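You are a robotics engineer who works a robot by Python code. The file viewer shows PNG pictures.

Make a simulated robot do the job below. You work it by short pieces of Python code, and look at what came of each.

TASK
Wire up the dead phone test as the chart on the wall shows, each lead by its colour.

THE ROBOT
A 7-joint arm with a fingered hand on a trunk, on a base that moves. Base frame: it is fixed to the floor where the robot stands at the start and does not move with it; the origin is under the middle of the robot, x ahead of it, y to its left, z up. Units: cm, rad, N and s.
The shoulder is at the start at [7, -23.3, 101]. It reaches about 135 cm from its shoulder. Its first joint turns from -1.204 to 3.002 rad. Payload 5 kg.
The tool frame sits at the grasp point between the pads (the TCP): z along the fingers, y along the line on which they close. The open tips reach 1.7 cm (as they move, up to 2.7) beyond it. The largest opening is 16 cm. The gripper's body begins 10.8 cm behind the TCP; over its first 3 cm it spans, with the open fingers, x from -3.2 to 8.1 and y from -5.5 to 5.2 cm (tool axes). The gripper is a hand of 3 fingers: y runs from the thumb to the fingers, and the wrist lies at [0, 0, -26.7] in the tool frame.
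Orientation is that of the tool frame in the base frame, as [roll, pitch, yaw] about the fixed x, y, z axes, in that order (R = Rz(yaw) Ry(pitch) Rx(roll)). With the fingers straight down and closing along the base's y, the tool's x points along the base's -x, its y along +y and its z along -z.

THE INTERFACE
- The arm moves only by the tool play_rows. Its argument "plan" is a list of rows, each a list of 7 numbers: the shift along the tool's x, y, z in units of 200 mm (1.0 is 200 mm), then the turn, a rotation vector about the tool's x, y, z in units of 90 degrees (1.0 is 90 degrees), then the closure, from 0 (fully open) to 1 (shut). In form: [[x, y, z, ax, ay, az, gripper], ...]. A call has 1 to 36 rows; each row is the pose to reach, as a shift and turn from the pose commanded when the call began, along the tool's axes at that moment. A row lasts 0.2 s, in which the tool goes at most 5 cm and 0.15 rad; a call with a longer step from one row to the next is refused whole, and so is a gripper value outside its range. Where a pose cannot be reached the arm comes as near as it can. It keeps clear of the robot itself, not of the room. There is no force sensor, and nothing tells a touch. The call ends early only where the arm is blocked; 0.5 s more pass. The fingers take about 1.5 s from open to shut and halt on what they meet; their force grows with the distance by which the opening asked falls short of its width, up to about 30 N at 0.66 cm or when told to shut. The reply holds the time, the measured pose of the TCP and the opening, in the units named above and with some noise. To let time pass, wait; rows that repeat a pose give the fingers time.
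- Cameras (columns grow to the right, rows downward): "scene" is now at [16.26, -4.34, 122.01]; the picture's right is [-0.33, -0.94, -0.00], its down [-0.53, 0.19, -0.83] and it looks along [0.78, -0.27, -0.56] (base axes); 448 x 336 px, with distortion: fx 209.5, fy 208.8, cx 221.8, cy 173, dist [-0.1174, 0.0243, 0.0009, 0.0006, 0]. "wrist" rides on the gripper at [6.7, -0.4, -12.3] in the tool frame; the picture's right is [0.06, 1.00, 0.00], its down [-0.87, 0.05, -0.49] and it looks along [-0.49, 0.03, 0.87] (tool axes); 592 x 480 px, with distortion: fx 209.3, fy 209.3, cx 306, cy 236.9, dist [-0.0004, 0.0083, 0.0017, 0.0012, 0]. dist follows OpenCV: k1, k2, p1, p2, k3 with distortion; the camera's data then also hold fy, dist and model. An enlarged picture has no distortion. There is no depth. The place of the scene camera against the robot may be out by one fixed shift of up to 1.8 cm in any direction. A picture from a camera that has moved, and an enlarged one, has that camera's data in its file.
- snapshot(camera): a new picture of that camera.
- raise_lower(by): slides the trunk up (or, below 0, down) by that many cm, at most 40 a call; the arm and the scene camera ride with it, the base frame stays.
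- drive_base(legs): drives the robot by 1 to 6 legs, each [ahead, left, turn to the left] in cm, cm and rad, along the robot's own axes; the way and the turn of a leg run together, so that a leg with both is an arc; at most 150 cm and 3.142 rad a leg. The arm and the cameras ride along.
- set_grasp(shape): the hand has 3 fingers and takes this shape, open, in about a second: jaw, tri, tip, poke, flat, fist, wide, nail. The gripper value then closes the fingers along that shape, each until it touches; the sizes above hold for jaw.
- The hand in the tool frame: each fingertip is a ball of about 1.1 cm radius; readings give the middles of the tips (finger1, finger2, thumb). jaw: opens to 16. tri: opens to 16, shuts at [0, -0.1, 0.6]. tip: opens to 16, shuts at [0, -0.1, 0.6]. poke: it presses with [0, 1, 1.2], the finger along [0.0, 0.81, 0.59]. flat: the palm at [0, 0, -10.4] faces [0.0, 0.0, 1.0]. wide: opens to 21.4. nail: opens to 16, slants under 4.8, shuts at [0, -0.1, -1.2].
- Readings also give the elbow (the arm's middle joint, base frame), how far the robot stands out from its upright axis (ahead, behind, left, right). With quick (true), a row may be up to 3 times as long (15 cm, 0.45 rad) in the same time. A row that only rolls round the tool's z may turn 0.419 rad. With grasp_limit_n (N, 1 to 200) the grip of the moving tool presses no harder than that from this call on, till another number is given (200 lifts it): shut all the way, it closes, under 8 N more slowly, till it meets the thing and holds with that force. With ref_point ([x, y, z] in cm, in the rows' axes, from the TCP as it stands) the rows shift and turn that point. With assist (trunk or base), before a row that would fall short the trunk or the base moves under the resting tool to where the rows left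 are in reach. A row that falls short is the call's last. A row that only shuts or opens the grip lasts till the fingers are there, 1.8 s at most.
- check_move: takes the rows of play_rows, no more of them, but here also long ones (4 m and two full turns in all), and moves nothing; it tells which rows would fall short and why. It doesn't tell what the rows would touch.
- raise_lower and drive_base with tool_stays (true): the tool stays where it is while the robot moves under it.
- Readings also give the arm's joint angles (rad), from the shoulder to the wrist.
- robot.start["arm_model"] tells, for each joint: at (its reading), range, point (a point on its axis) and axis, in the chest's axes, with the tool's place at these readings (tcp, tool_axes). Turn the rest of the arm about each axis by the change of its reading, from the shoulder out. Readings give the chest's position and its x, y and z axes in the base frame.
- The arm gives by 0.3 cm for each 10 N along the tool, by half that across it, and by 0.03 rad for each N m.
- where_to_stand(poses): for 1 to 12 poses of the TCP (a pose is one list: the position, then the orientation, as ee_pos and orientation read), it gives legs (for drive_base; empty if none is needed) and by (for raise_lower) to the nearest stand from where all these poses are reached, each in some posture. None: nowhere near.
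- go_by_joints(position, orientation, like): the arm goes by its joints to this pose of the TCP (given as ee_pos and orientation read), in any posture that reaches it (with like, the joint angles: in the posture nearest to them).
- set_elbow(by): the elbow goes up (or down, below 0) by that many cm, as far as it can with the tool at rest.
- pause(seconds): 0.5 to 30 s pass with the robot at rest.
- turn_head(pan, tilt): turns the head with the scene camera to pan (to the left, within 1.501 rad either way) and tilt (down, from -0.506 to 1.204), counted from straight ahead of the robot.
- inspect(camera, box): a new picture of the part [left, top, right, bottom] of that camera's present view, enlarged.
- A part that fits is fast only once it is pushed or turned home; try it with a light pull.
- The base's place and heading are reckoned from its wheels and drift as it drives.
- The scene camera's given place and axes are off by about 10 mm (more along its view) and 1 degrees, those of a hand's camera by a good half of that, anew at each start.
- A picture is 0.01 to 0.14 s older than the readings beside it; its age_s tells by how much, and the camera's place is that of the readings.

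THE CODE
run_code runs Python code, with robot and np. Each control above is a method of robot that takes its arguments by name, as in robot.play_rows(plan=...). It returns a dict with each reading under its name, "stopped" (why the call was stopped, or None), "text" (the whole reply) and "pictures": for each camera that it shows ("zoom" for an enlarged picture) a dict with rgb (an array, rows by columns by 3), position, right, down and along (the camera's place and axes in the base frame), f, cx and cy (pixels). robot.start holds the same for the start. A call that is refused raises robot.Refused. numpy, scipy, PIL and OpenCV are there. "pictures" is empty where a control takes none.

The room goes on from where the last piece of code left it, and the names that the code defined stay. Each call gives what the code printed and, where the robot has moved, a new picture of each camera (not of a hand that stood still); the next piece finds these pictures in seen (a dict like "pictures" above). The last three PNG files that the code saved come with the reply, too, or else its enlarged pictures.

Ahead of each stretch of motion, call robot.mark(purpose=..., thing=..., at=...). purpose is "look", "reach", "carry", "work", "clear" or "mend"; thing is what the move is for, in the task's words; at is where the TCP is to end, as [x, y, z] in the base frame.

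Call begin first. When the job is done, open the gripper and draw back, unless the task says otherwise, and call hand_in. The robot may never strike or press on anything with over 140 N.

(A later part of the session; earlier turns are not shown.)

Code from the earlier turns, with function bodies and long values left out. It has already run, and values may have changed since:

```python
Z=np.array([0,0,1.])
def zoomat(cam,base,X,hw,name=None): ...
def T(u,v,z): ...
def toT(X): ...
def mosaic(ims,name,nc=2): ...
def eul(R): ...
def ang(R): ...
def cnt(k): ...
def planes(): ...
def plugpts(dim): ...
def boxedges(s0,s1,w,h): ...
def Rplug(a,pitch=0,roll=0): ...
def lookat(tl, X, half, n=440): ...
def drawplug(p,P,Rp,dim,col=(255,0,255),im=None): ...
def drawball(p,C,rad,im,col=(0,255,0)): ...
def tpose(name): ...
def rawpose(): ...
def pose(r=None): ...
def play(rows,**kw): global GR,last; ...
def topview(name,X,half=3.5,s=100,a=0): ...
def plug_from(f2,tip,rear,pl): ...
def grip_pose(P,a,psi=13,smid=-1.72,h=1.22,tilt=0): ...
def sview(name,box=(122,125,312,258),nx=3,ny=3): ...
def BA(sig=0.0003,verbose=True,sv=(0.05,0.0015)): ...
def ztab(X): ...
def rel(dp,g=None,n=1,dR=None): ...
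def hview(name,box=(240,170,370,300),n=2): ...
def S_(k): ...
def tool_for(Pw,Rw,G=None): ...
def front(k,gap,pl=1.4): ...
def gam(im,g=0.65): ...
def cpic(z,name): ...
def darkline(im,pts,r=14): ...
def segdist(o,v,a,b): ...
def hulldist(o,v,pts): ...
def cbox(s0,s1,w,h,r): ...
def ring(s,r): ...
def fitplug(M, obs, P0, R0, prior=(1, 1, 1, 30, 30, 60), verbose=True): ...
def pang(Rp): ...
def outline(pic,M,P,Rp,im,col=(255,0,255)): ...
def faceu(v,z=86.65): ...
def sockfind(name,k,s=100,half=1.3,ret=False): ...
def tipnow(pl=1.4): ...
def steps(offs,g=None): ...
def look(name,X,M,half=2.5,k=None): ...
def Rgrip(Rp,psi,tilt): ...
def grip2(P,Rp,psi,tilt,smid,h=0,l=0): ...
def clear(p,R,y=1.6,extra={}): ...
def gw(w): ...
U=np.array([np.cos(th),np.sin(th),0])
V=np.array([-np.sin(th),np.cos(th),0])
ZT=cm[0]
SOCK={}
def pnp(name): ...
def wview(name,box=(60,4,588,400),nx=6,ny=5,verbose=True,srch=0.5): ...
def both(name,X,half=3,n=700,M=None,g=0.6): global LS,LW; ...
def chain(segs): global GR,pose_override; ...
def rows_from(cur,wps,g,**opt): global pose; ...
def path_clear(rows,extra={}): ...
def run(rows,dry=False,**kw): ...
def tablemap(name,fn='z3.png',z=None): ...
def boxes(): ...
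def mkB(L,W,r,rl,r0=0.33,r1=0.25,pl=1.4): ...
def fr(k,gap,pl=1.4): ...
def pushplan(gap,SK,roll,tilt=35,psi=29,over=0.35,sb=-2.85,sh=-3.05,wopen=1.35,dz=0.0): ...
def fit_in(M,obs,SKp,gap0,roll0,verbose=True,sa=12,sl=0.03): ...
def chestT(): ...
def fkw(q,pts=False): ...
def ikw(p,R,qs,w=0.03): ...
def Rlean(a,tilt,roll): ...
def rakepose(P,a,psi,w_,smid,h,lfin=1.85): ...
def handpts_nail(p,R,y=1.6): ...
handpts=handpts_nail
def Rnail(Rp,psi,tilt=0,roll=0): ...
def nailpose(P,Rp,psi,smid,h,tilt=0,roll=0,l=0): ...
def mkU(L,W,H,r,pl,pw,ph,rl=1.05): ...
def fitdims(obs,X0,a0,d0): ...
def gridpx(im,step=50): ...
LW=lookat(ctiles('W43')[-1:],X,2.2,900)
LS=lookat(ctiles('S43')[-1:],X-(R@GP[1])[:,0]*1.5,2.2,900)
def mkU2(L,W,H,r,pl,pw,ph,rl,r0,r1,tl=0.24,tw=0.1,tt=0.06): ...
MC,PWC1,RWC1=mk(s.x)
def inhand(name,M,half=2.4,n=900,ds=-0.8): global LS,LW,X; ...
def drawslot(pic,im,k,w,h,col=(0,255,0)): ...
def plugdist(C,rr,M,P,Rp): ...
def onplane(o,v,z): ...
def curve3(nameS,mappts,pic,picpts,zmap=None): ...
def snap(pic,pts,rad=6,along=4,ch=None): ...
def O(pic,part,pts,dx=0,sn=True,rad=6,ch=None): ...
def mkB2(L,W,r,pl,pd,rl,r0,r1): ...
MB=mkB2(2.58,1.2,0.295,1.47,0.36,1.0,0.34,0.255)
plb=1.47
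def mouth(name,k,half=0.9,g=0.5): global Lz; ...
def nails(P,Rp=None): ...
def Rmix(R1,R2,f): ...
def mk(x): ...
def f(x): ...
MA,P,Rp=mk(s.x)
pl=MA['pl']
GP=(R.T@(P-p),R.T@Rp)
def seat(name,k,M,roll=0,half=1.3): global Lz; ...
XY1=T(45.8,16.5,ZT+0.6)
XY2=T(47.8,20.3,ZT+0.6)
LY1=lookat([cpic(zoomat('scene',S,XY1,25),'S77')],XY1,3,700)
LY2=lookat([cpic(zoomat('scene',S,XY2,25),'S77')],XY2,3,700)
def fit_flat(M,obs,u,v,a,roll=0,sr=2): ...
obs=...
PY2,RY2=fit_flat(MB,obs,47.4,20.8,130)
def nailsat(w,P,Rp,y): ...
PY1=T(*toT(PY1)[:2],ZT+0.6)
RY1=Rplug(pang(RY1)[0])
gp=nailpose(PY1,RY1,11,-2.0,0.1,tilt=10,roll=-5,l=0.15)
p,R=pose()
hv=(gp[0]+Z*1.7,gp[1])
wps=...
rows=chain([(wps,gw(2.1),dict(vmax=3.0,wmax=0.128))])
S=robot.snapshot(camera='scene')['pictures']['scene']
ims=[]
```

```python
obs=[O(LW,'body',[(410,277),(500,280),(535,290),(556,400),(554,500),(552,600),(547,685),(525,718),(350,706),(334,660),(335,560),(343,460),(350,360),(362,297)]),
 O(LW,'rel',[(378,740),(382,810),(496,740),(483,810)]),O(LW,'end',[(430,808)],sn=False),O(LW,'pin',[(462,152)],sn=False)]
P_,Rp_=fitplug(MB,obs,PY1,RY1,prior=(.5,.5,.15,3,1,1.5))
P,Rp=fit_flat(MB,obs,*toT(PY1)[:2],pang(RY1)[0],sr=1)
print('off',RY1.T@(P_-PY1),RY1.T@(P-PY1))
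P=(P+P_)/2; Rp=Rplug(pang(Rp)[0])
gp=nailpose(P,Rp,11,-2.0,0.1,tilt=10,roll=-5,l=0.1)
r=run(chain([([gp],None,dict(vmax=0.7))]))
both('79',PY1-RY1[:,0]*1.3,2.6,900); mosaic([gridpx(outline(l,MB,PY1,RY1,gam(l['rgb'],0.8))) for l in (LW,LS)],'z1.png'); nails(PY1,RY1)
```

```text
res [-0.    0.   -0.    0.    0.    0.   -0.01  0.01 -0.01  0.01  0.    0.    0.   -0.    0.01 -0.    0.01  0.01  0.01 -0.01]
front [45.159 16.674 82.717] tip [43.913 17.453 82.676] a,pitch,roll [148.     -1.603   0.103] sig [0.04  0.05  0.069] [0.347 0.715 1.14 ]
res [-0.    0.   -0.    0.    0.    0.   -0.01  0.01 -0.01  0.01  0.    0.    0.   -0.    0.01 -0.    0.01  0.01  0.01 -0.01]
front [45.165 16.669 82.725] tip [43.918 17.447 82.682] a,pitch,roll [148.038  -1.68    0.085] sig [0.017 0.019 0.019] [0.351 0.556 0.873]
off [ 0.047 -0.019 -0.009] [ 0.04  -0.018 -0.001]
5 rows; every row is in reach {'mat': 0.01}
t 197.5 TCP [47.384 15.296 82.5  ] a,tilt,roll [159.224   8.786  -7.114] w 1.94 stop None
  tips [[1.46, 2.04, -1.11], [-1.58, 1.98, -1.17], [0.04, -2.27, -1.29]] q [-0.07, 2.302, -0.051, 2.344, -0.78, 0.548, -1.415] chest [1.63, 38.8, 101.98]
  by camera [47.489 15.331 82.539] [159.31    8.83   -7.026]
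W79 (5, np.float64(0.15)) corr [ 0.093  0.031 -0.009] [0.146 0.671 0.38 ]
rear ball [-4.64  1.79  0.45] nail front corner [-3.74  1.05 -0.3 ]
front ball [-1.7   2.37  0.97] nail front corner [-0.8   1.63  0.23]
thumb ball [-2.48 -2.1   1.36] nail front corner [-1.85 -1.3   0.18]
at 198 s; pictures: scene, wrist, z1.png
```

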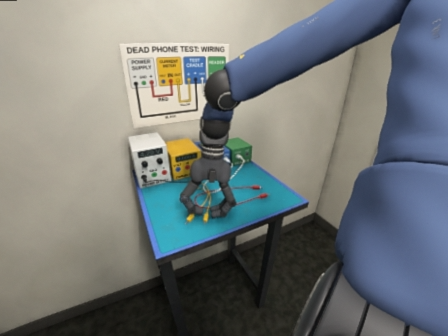

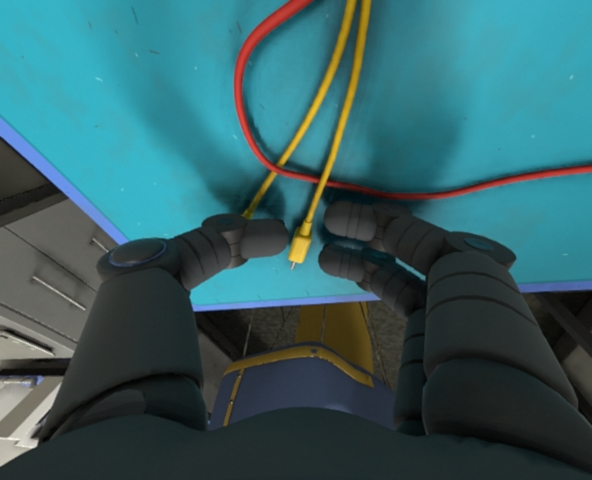

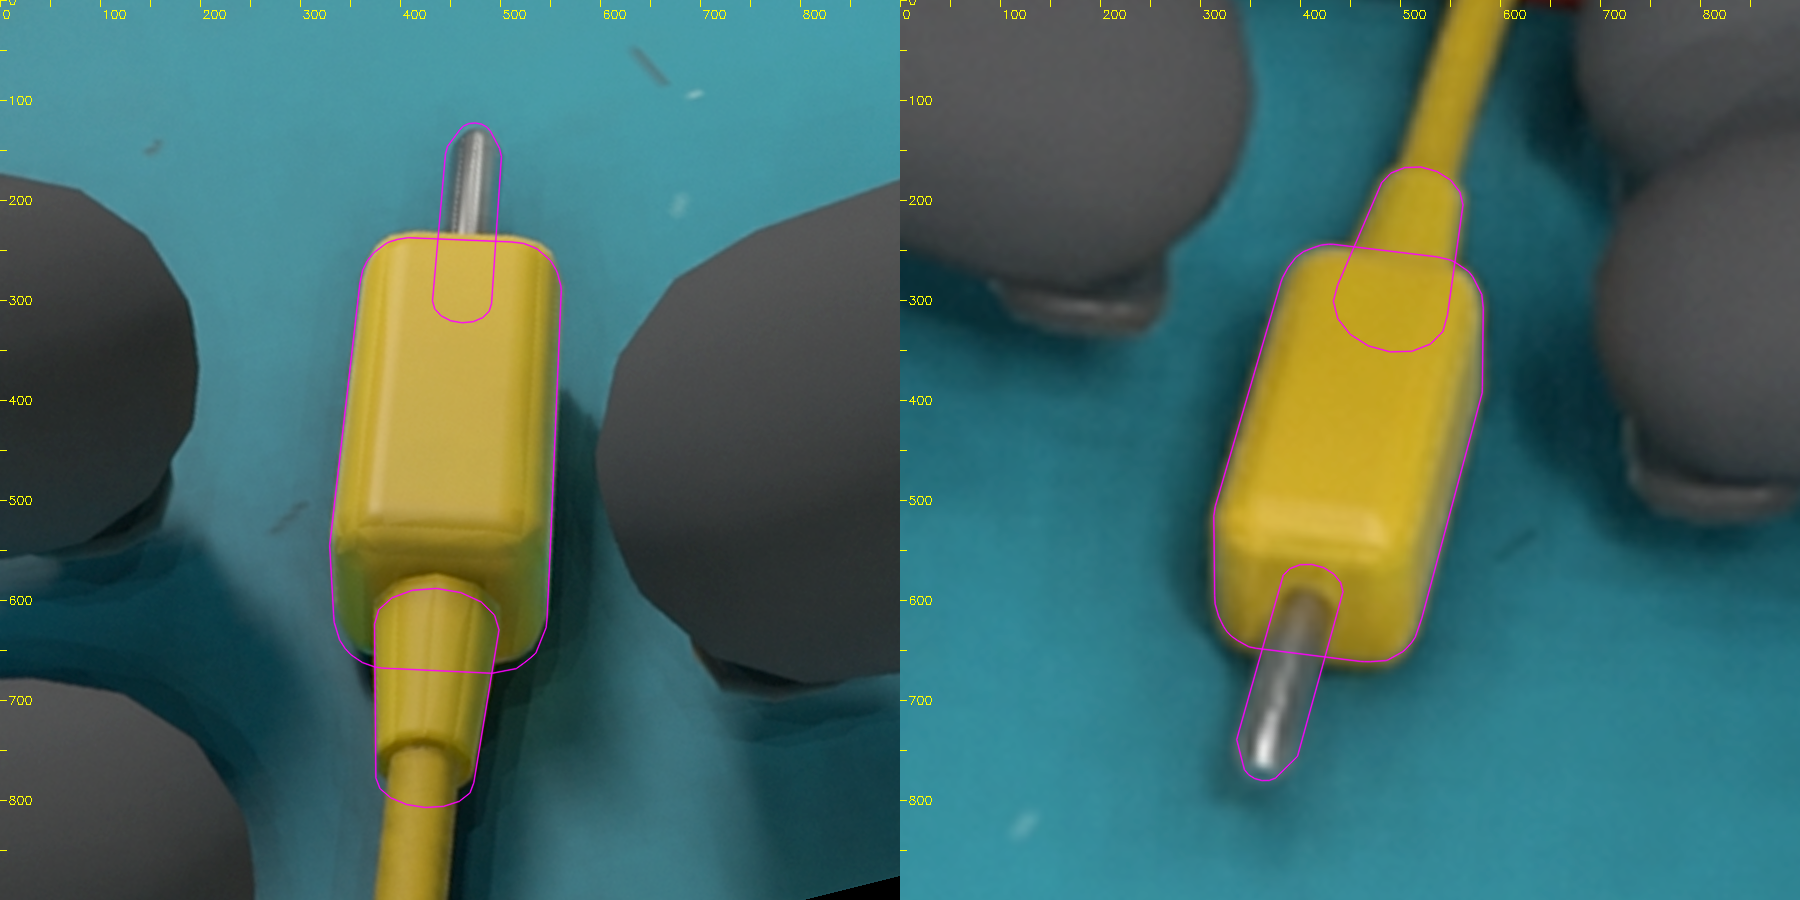

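```python
p,R=pose(); GP=(R.T@(PY1+RY1[:,0]*0.04-p),R.T@RY1); pl=plb
r=play([[0,0,0,0,0,0,1.0]],grasp_limit_n=6)
robot.mark(purpose='carry',thing='yellow lead plug',at=[float(x) for x in p+Z*2.2])
r=play(steps([Z*0.2,Z*0.6,Z*1.3+U*0.1,Z*2.2+U*0.3]),grasp_limit_n=18)
inhand('80',MB,half=2.6,ds=-0.9)
```

```text
t 198.8 TCP [47.41  15.285 82.53 ] a,tilt,roll [159.224   8.786  -7.114] w 0.2 stop None
  tips [[1.48, 0.6, -1.12], [-1.5, 1.24, -1.14], [-0.03, -1.72, -1.29]] q [-0.07, 2.302, -0.051, 2.344, -0.78, 0.548, -1.415] chest [1.62, 38.8, 101.98]
  by camera [47.296 15.289 82.6  ] [159.208   8.898  -7.057]
t 200.3 TCP [47.854 15.171 84.67 ] a,tilt,roll [159.21    8.902  -7.111] w 0.0 stop None
  tips [[1.57, 0.63, -1.2], [-1.54, 1.16, -1.05], [0.03, -1.55, -1.29]] q [-0.04, 2.327, -0.047, 2.33, -0.784, 0.597, -1.417] chest [1.61, 38.82, 101.93]
  by camera [47.648 15.205 84.74 ] [159.329   8.761  -7.048]
W80 (9, np.float64(0.63)) corr [-0.05  -0.064 -0.049] [ 0.654 -0.21   1.988]
at 200 s; pictures: scene, wrist, z1.png
```

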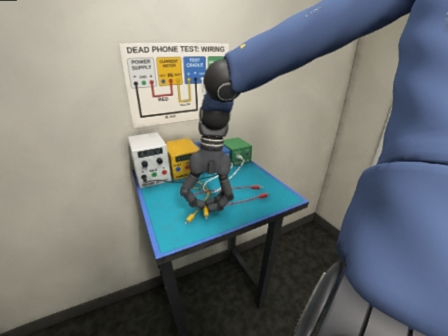

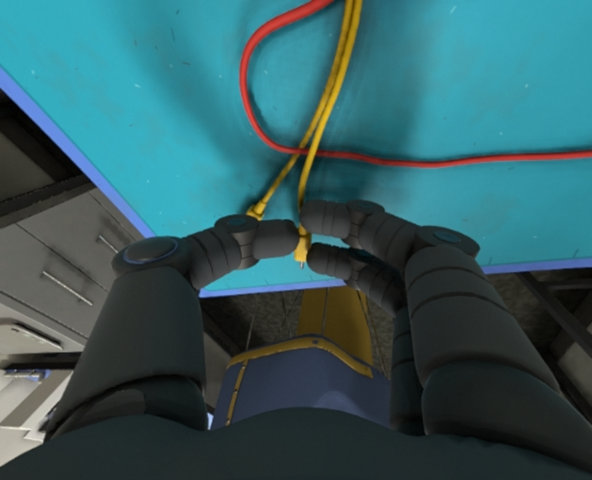

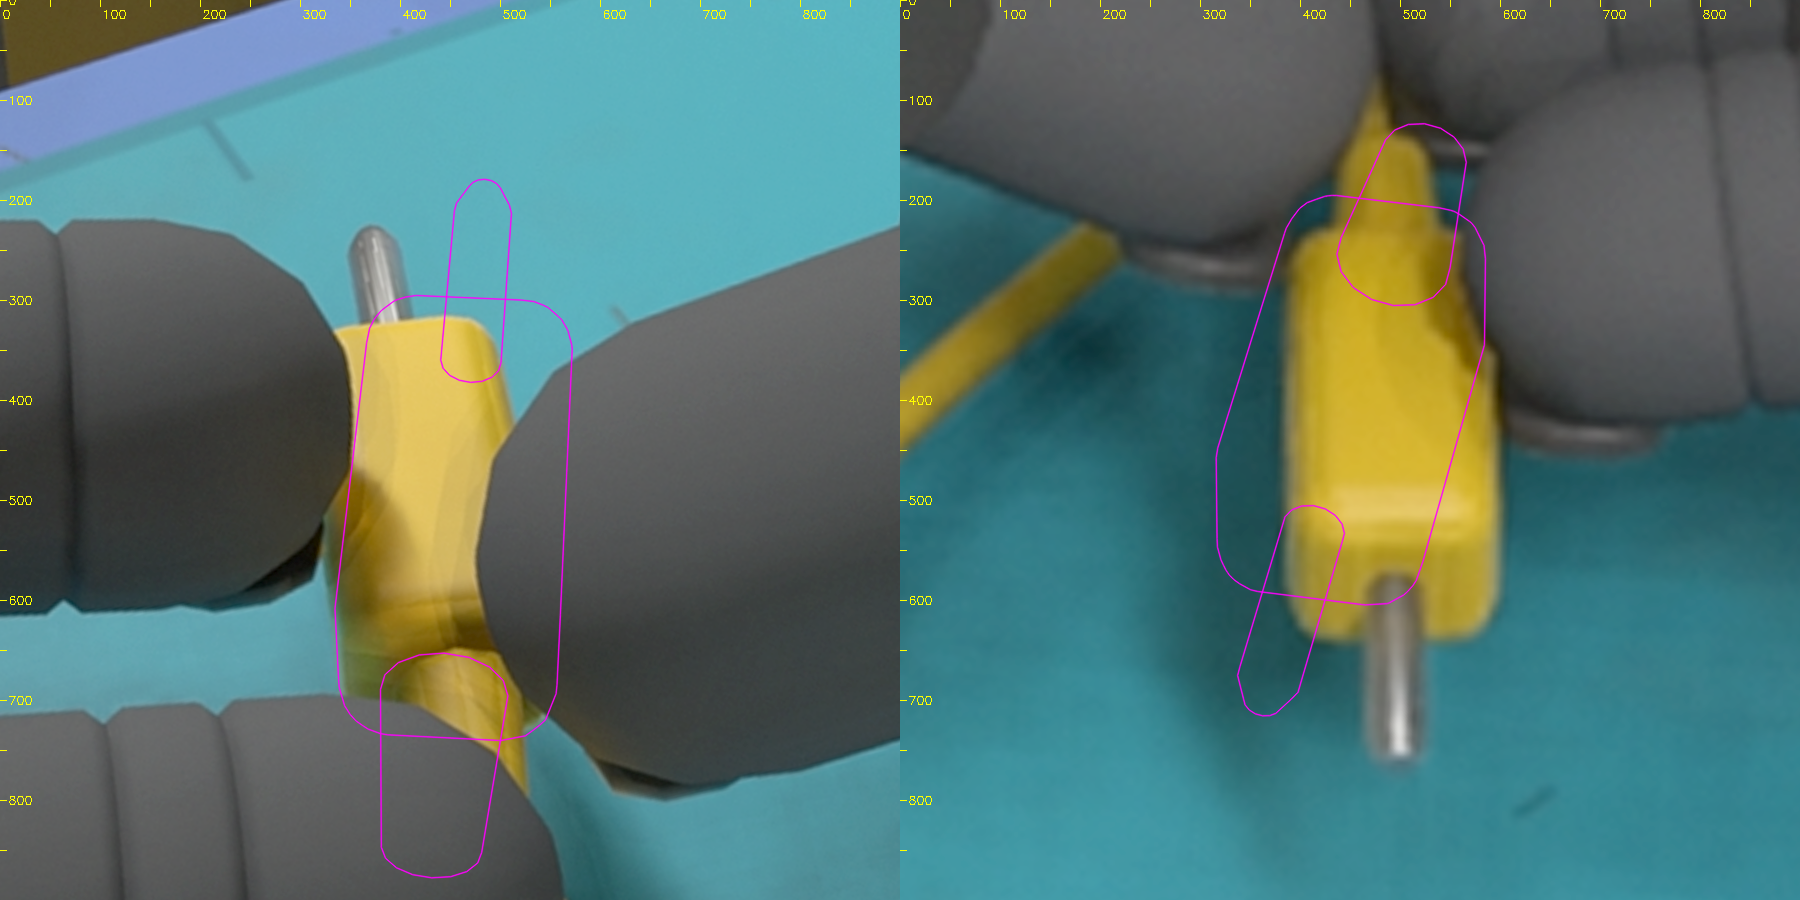

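```python
obs=[O(LW,'body',[(350,326),(430,317),(470,318),(492,340),(503,385),(511,415),(325,560),(331,610),(340,665),(535,722)]),
 O(LW,'pin',[(351,255),(359,310),(402,255),(411,305),(372,226)],sn=False),O(LW,'rel',[(525,750),(527,780)]),
 O(LS,'body',[(1285,350),(1287,450),(1288,580),(1320,638),(1450,641),(1490,625),(1501,550),(1499,450),(1497,390),(1305,238)],900,rad=7),
 O(LS,'pin',[(1364,680),(1366,740),(1425,680),(1425,740),(1397,776)],900,sn=False),O(LS,'rel',[(1337,200),(1433,190)],900,rad=7)]
p,R=pose()
P,Rp=fitplug(MB,obs,p+R@GP[0],R@GP[1],prior=(.5,.5,.5,20,15,25)); nails(P,Rp)
mosaic([gridpx(outline(l,MB,P,Rp,gam(l['rgb'],0.7))) for l in (LW,LS)],'z1.png')
GP=(R.T@(P-p),R.T@Rp)
for rl in (-6,-10,-14):
    wf=tool_for(SOCK['C+'],Rplug(0,0,rl)); print(rl,ang(wf[1]),clear(*wf,1.4),plugdist(*handpts(*wf,1.45),MB,SOCK['C-'],Rplug(0,0,-23)),plugdist(*handpts(*wf,1.45),MC,SOCK['DATA'],Rplug(0)))
```

```text
res [ 0.01  0.    0.01  0.01  0.02  0.02 -0.   -0.02 -0.01  0.01 -0.05 -0.04  0.01  0.01 -0.04  0.02  0.02 -0.01 -0.01  0.    0.01  0.    0.03  0.04  0.04  0.01
 -0.01 -0.02 -0.03  0.01  0.   -0.01 -0.01  0.04]
front [45.208 16.257 84.637] tip [43.832 16.765 84.53 ] a,pitch,roll [159.758  -4.166  -1.56 ] sig [0.01  0.009 0.012] [0.204 0.711 1.375]
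rear ball [-4.52  0.83  0.67] nail front corner [-3.74 -0.06 -0.05]
front ball [-1.45  1.35  1.16] nail front corner [-0.67  0.46  0.44]
thumb ball [-3.08 -1.33  1.3 ] nail front corner [-2.22 -0.65  0.19]
-6 [ -1.05   13.197 -11.371] {'meter': 0.34, 'cradle': 0.41, 'board': 2.89, 'mat': 3.69} 0.611740587199711 2.7124484093348706
-10 [ -1.067  13.488 -15.37 ] {'meter': 0.34, 'cradle': 0.41, 'board': 2.92, 'mat': 3.38} 0.8376853616089917 2.985016016392052
-14 [ -1.091  13.858 -19.37 ] {'meter': 0.34, 'cradle': 0.42, 'board': 2.94, 'mat': 3.08} 1.0380532749499016 3.2664861118398134
at 200 s; pictures: z1.png
```

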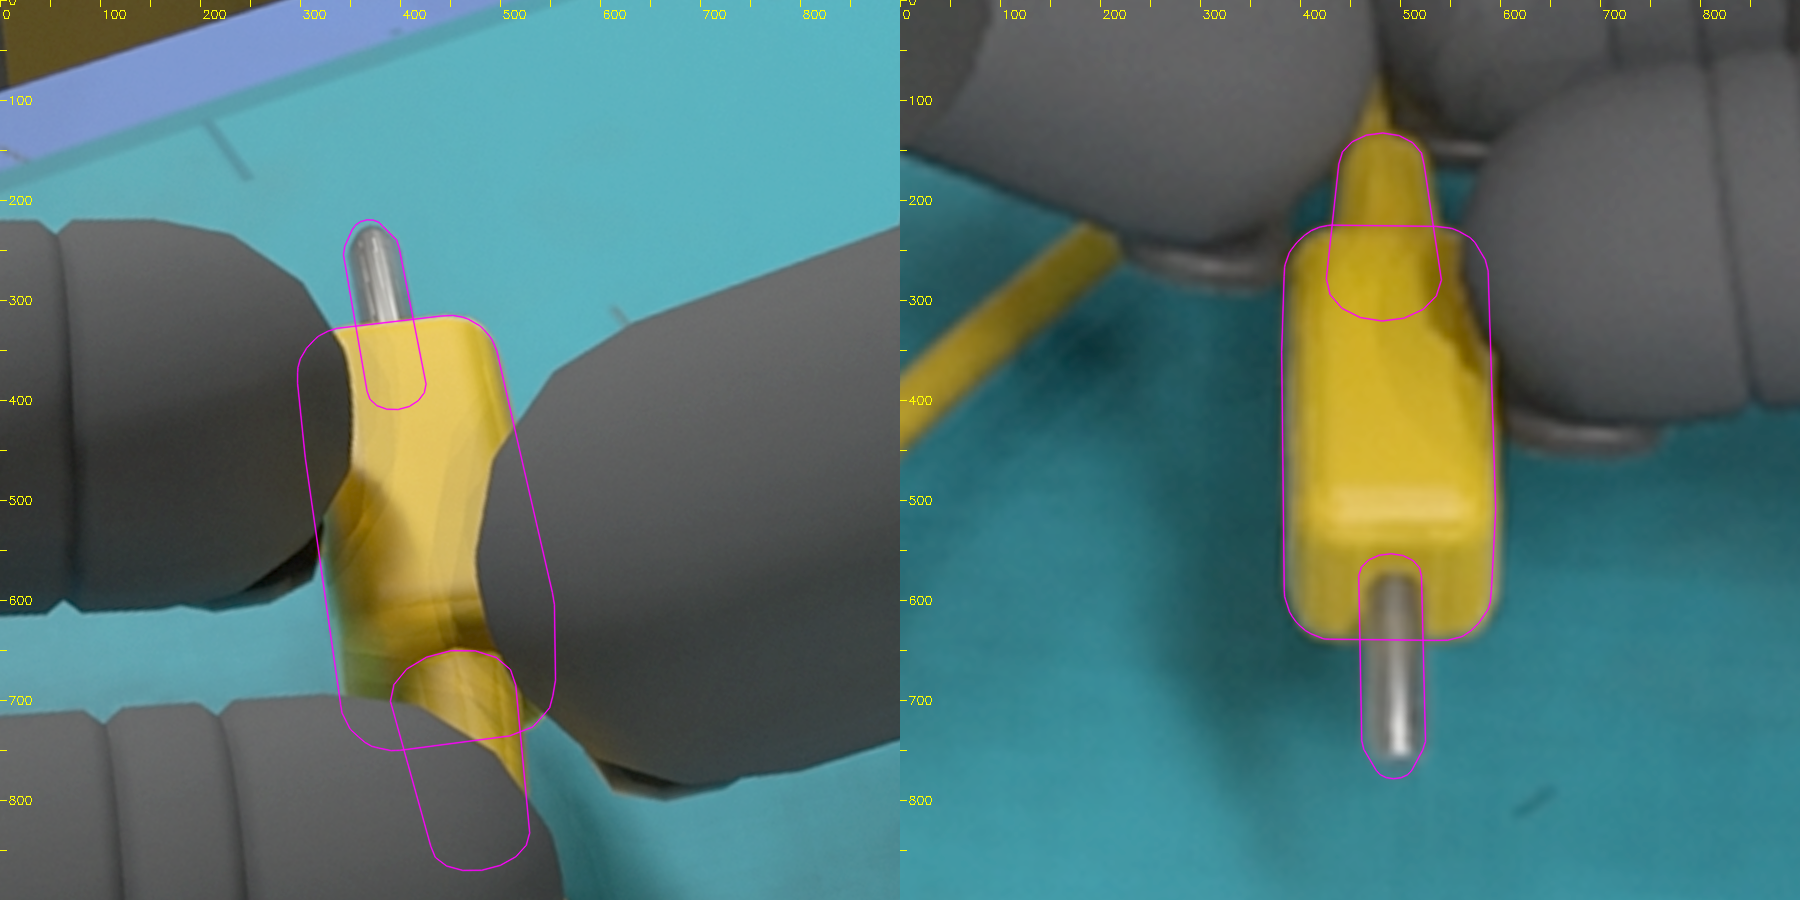

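```python
MB=mkB2(2.55,1.2,0.29,1.42,0.355,1.0,0.34,0.255); pl=plb=1.42
def by_tail(u,v,z,a,pit=0,rl=0):
    Rp=Rplug(a,pit,rl); return tool_for(T(u,v,z)+Rp[:,0]*3.55,Rp)
w3=tool_for(fr('C+',0.6,pl),Rplug(0,0,-8))
wps=[by_tail(51,16.3,88,120,-2,-2),by_tail(55.5,15.0,90,65,0,-4),by_tail(60.3,9.0,89.8,18,0,-6),by_tail(63.8,4.6,88.0,2,0,-8),w3]
robot.mark(purpose='carry',thing='yellow lead plug',at=[float(x) for x in w3[0]])
r=run(chain([(wps,None,dict(vmax=2.2,wmax=0.115))]))
inhand('81',MB,half=2.6,ds=-0.3); print('tip',toT(tipnow(pl)),pang(pose()[1]@GP[1])); tablemap('S81')
```

```text
28 rows; every row is in reach {'mat': 2.58, 'meter': 2.36, 'cradle': 2.43}
t 206.3 TCP [66.6    3.849 86.45 ] a,tilt,roll [ -1.064  12.832 -13.415] w 0.0 stop None
  tips [[1.46, 0.5, -1.1], [-1.56, 1.18, -0.9], [0.04, -1.57, -1.26]] q [-0.269, 2.32, 0.134, 2.073, -1.148, 0.22, 1.136] chest [1.66, 38.88, 101.84]
  by camera [66.609  3.91  86.364] [ -1.1    12.9   -13.316]
W81 (22, np.float64(0.21)) corr [-0.131  0.097  0.001] [ 1.423  0.413 -0.883]
tip [70.834  3.725 86.513] [-0.085 -0.495 -7.957]
at 212 s; pictures: scene, wrist, z1.png, z3.png
```

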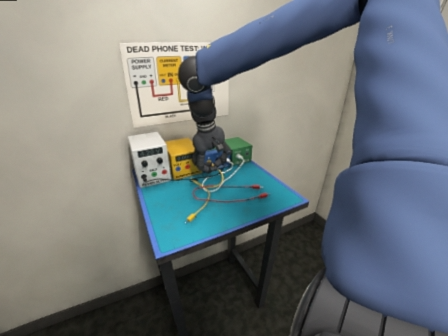

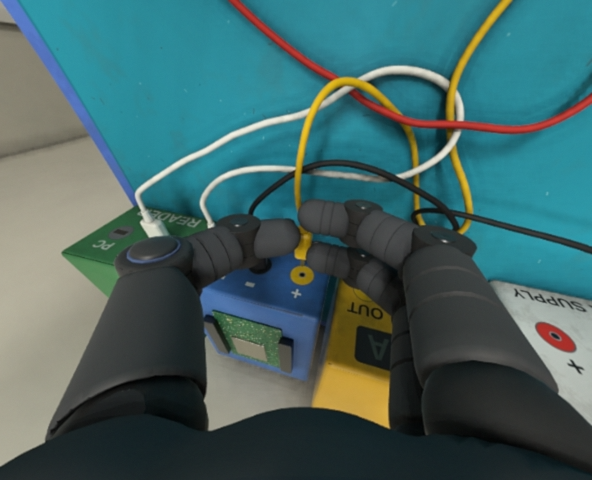

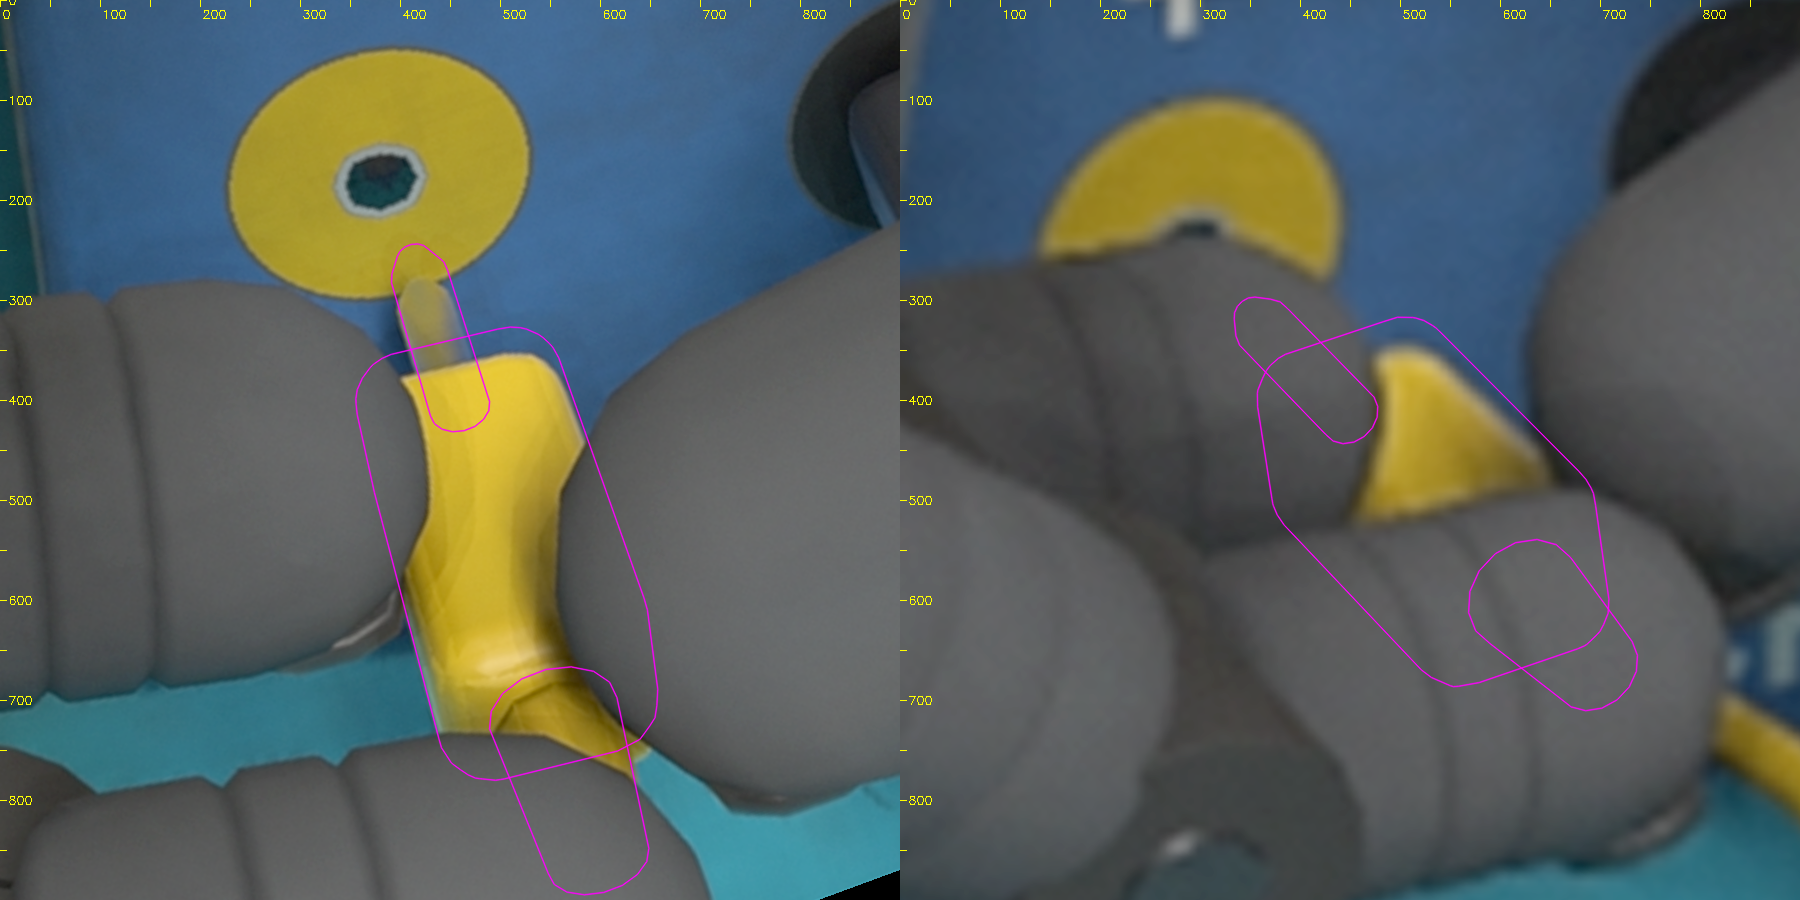

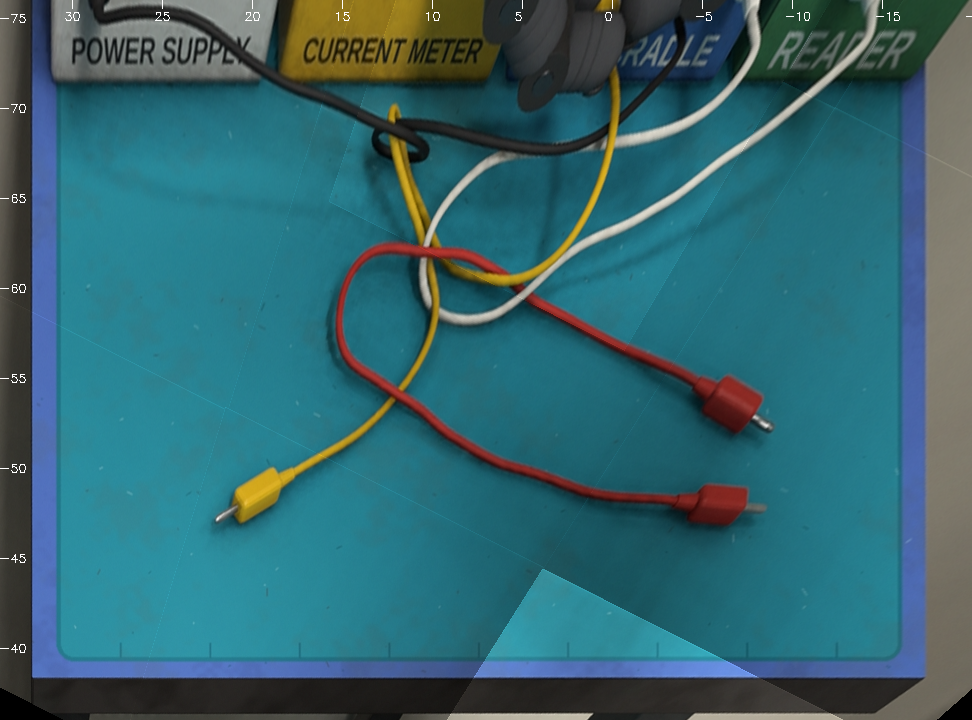

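```python
obs=[O(LW,'body',[(430,371),(490,357),(530,355),(557,378),(572,410),(581,432),(410,600),(421,655),(433,710)]),
 O(LW,'pin',[(399,315),(411,360),(454,305),(466,350),(420,277)],sn=False),
 O(LS,'body',[(1405,346),(1440,360),(1480,400),(1520,440)],900,rad=7)]
p,R=pose()
P,Rp=fitplug(MB,obs,p+R@GP[0],R@GP[1],prior=(.4,.4,.4,8,8,10)); nails(P,Rp); GP=(R.T@(P-p),R.T@Rp)
w=tool_for(fr('C+',0.3,pl),Rplug(0,0,pang(Rp)[2])); wf=tool_for(SOCK['C+'],Rplug(0,0,pang(Rp)[2])); print(ang(wf[1]),clear(*wf,1.4),plugdist(*handpts(*wf,1.45),MB,SOCK['C-'],Rplug(0,0,-23)))
r=run(chain([([w],None,dict(vmax=0.4,wmax=0.06))]))
inhand('82',MB,half=2.6,ds=-0.1); print('tip',toT(tipnow(pl)),pang(pose()[1]@GP[1])); mouth('82','C+',g=0.6)
```

```text
res [ 0.   -0.   -0.   -0.    0.01  0.   -0.05  0.01  0.01 -0.01  0.    0.   -0.02  0.    0.   -0.01 -0.    0.  ]
front [69.422  3.691 86.301] tip [70.84   3.685 86.228] a,pitch,roll [-0.227 -2.942 -8.948] sig [0.035 0.024 0.03 ] [0.38  0.856 1.808]
rear ball [-4.44  0.7   0.66] nail front corner [-3.63 -0.18 -0.04]
front ball [-1.45  1.34  1.2 ] nail front corner [-0.64  0.47  0.51]
thumb ball [-3.16 -1.36  1.34] nail front corner [-2.25 -0.66  0.28]
[ -1.494  15.902 -13.278] {'meter': 0.41, 'cradle': 0.48, 'board': 2.98, 'mat': 3.57} 0.8630108751917873
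2 rows; every row is in reach {'meter': 2.13, 'cradle': 2.2, 'mat': 3.55}
t 212.9 TCP [67.039  3.991 86.6  ] a,tilt,roll [ -1.713  15.766 -13.199] w 0.0 stop None
  tips [[1.46, 0.5, -1.1], [-1.5, 1.21, -0.97], [0.04, -1.57, -1.26]] q [-0.255, 2.311, 0.133, 2.096, -1.14, 0.169, 1.161] chest [1.65, 38.88, 101.84]
  by camera [66.983  3.896 86.491] [ -1.742  15.767 -13.2  ]
W82 (22, np.float64(0.24)) corr [-0.004  0.124 -0.024] [ 1.756  0.502 -0.875]
tip [71.21   3.799 86.569] [-0.25  -0.219 -8.886]
at 214 s; pictures: scene, wrist, z1.png, z2.png
```

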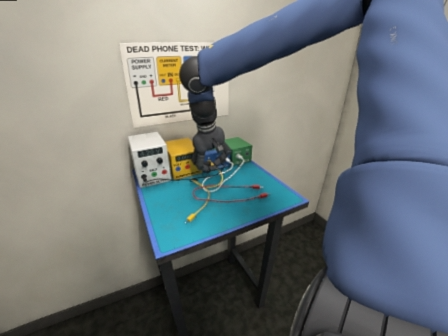

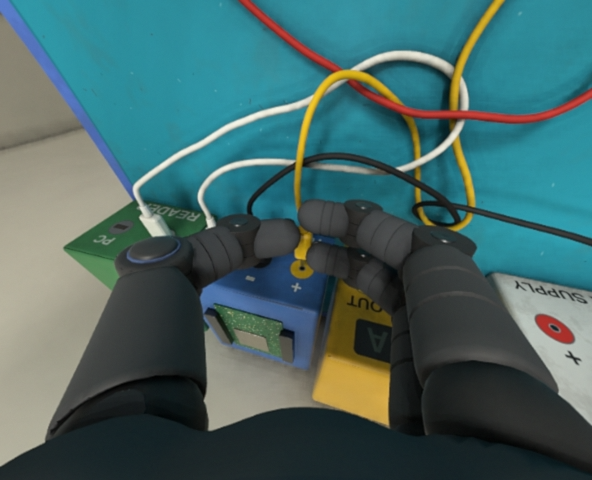

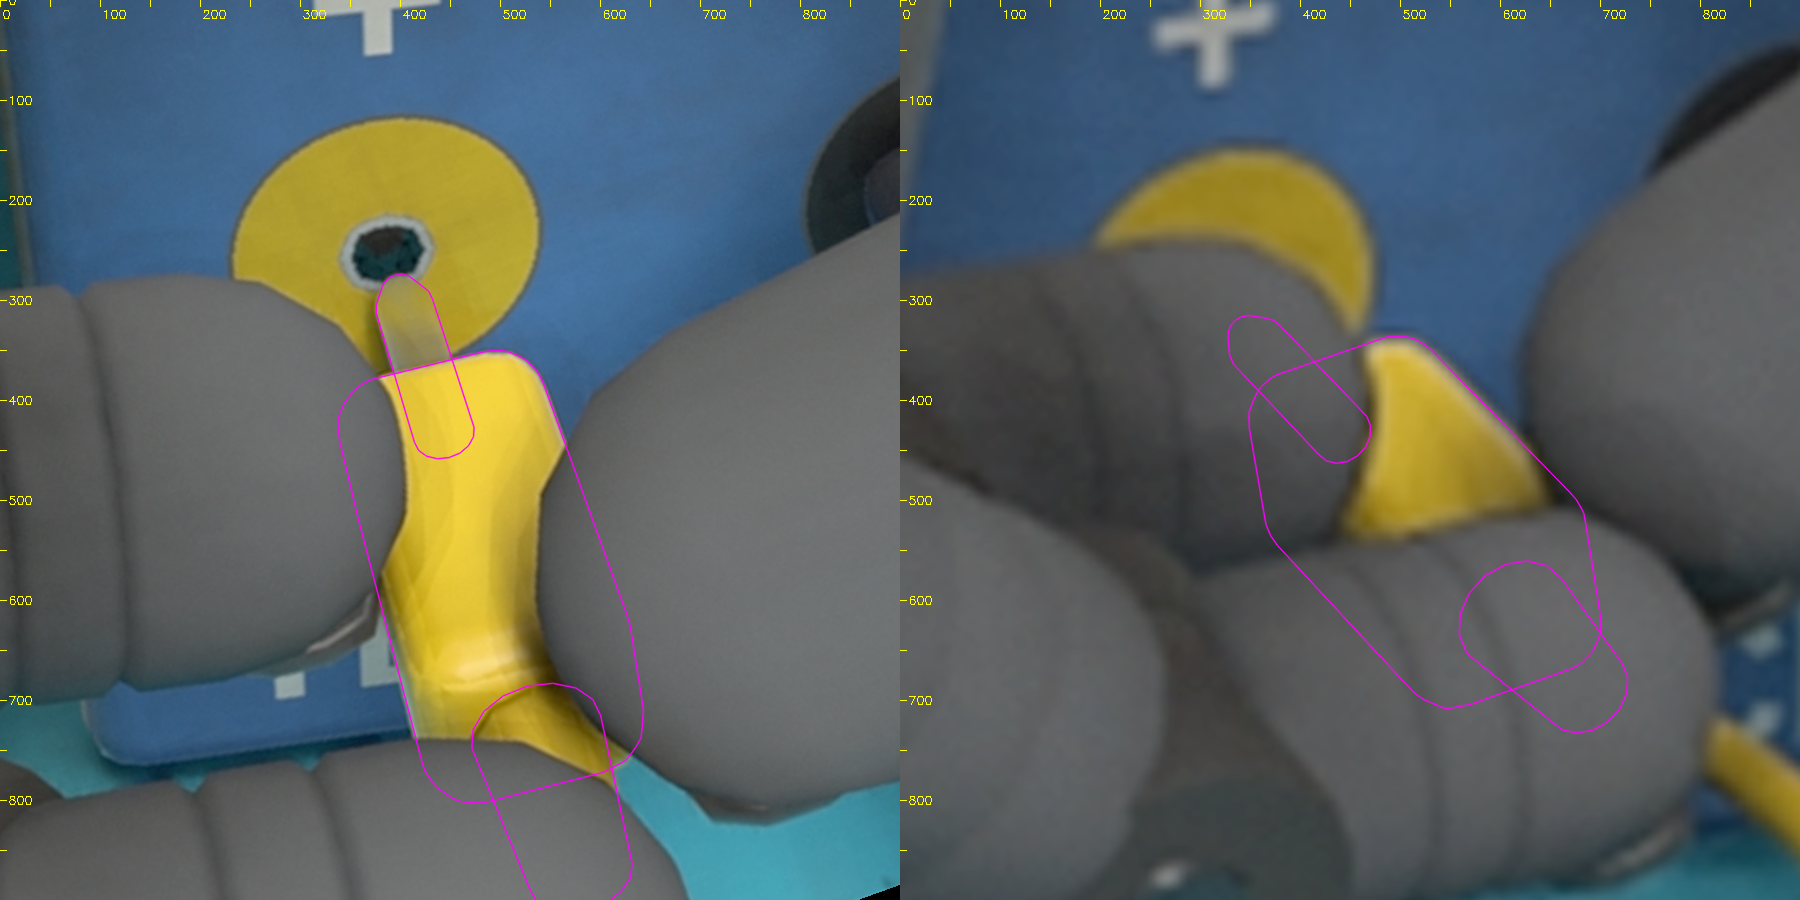

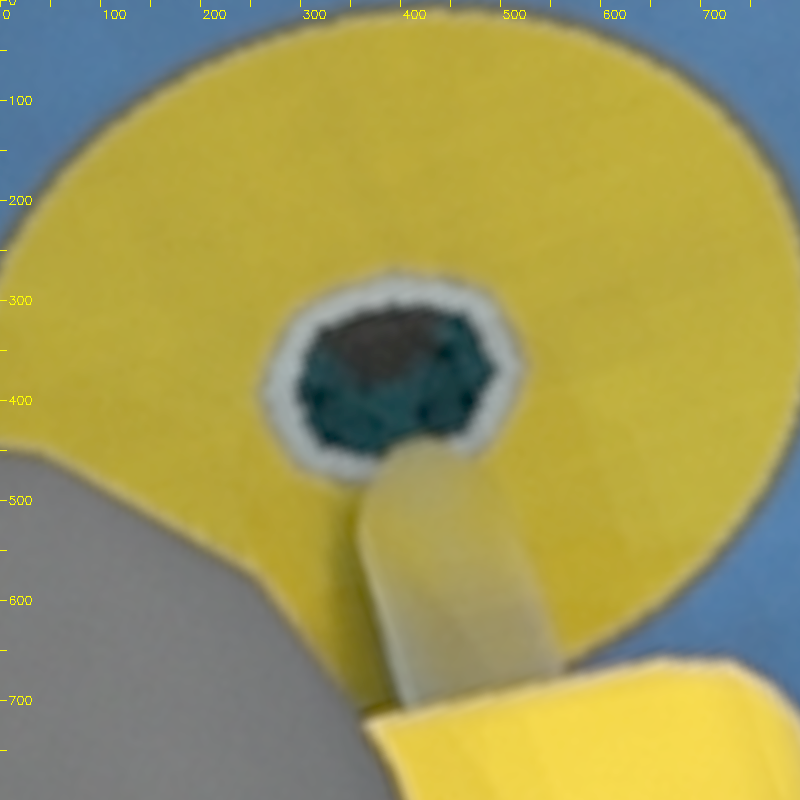

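```python
c=V*0.01+Z*0.06
robot.mark(purpose='work',thing='yellow lead plug',at=[float(x) for x in wf[0]])
r=play(steps([c+U*0.14,c+U*0.42,c+U*0.75-Z*0.03]))
inhand('83',MB,half=2.6,ds=-0.3); print('tip',toT(tipnow(pl)),pang(pose()[1]@GP[1])); mouth('83','C+',g=0.6)
```

```text
t 215.5 TCP [67.703  3.89  86.6  ] a,tilt,roll [ -1.714  15.9   -13.302] w 0.0 stop None
  tips [[1.46, 0.5, -1.1], [-1.5, 1.21, -0.97], [0.04, -1.57, -1.26]] q [-0.264, 2.314, 0.136, 2.079, -1.136, 0.173, 1.15] chest [1.62, 38.88, 101.84]
  by camera [67.72   4.013 86.715] [ -1.542  15.737 -13.164]
W83 (20, np.float64(0.24)) corr [-0.088 -0.03   0.017] [ 2.65  -1.91   0.438]
tip [71.859  3.766 86.665] [-0.211 -0.269 -8.896]
at 215 s; pictures: scene, wrist, z1.png, z2.png
```

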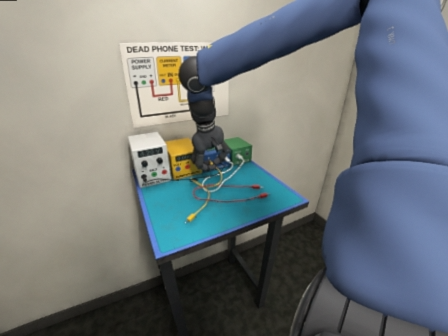

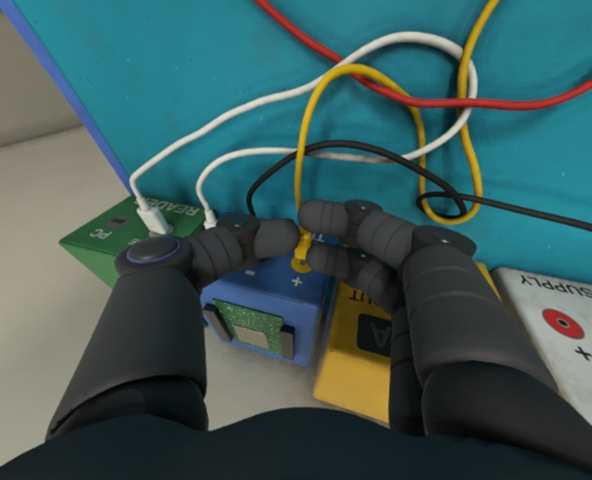

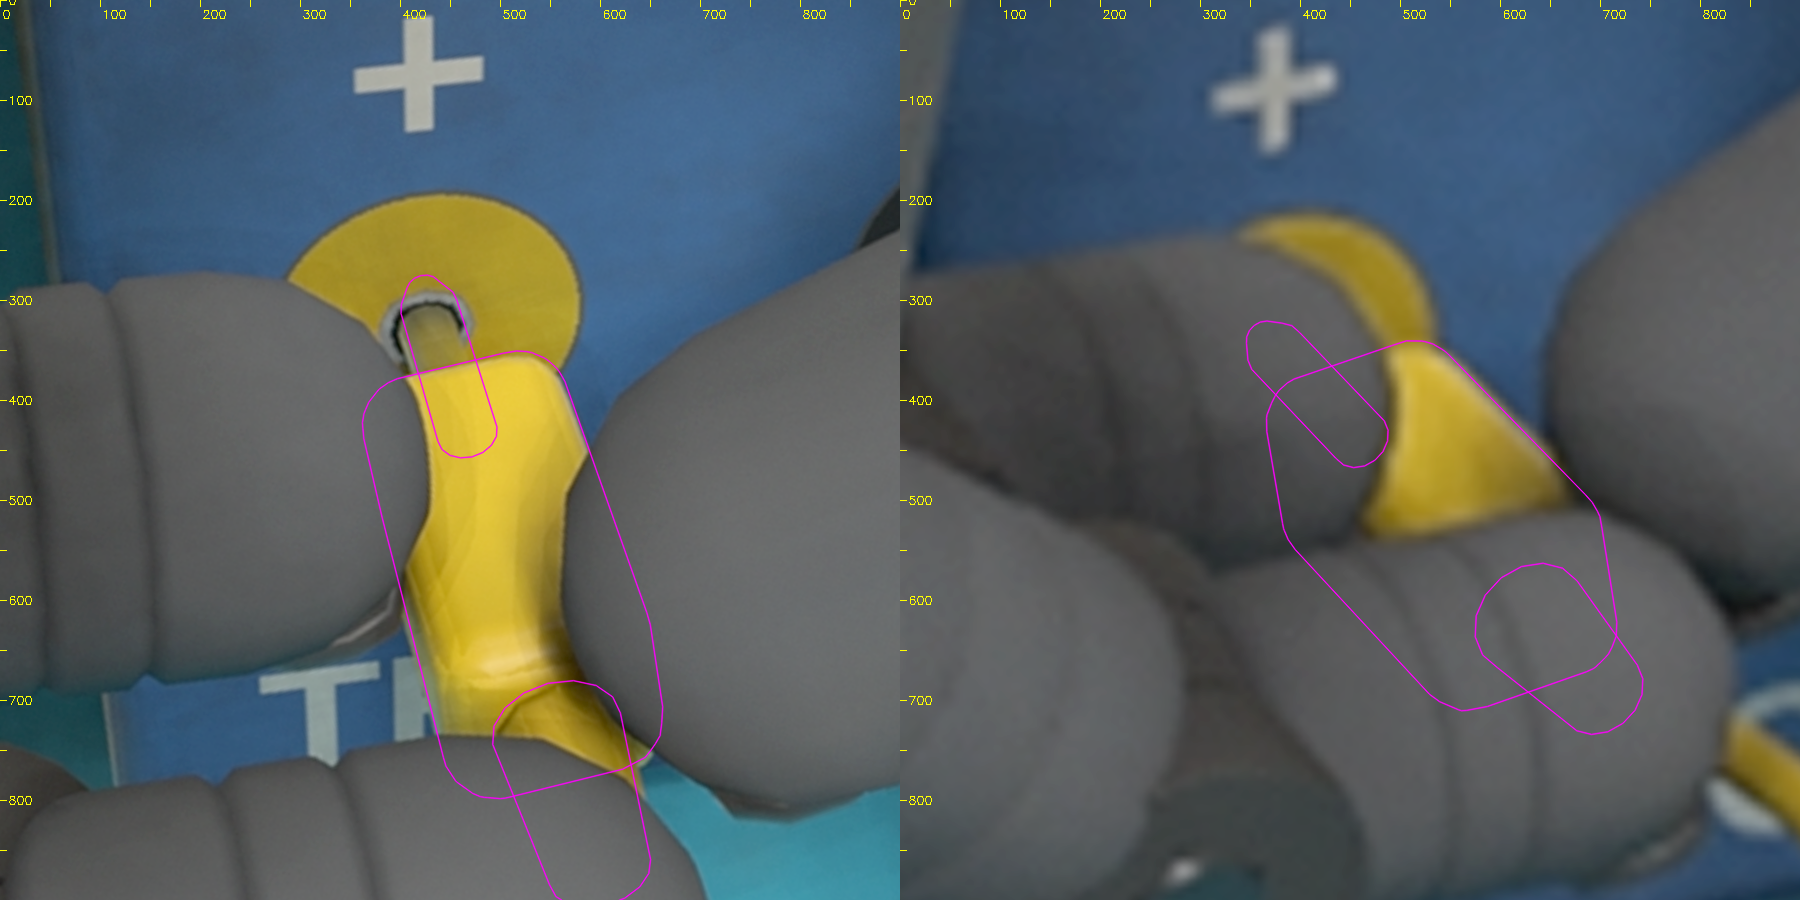

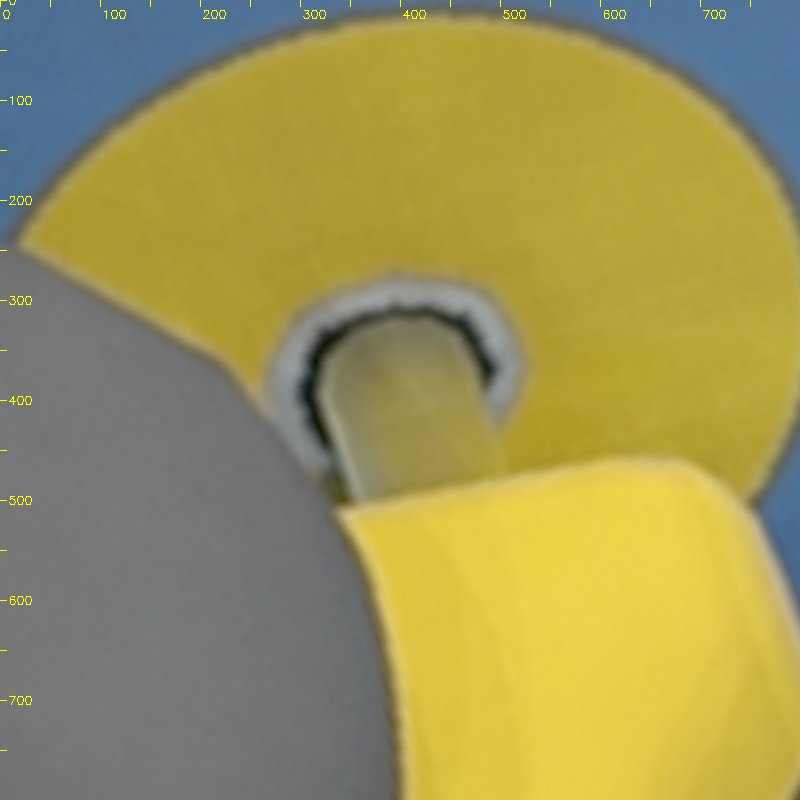

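```python
c=V*0.04-Z*0.02; d=U+V*0.04-Z*0.02
r=play(steps([c+d*0.3,c+d*0.65,c+d*1.0,c+d*1.3]))
inhand('84',MB,half=2.6,ds=-0.8); print('tip',toT(tipnow(pl)),pang(pose()[1]@GP[1])); seat('84','C+',MB,-9); nails(SOCK['C+'])
```

```text
t 216.6 TCP [68.645  3.986 86.57 ] a,tilt,roll [ -1.744  15.781 -13.309] w 0.0 stop None
  tips [[1.49, 0.43, -1.09], [-1.5, 1.21, -0.97], [0.04, -1.57, -1.26]] q [-0.288, 2.321, 0.143, 2.053, -1.131, 0.178, 1.143] chest [1.63, 38.84, 101.88]
  by camera [68.704  3.889 86.606] [ -1.79   15.655 -13.333]
W84 (20, np.float64(0.16)) corr [ 0.037  0.107 -0.024] [ 1.933 -0.309  0.612]
tip [72.913  3.805 86.642] [-0.416 -0.338 -8.989]
rear ball [-4.45  0.76  0.6 ] nail front corner [-3.65 -0.22  0.05]
front ball [-1.5   1.57  1.07] nail front corner [-0.71  0.6   0.52]
thumb ball [-3.15 -1.11  1.59] nail front corner [-2.24 -0.59  0.44]
at 217 s; pictures: scene, wrist, z1.png, z2.png
```

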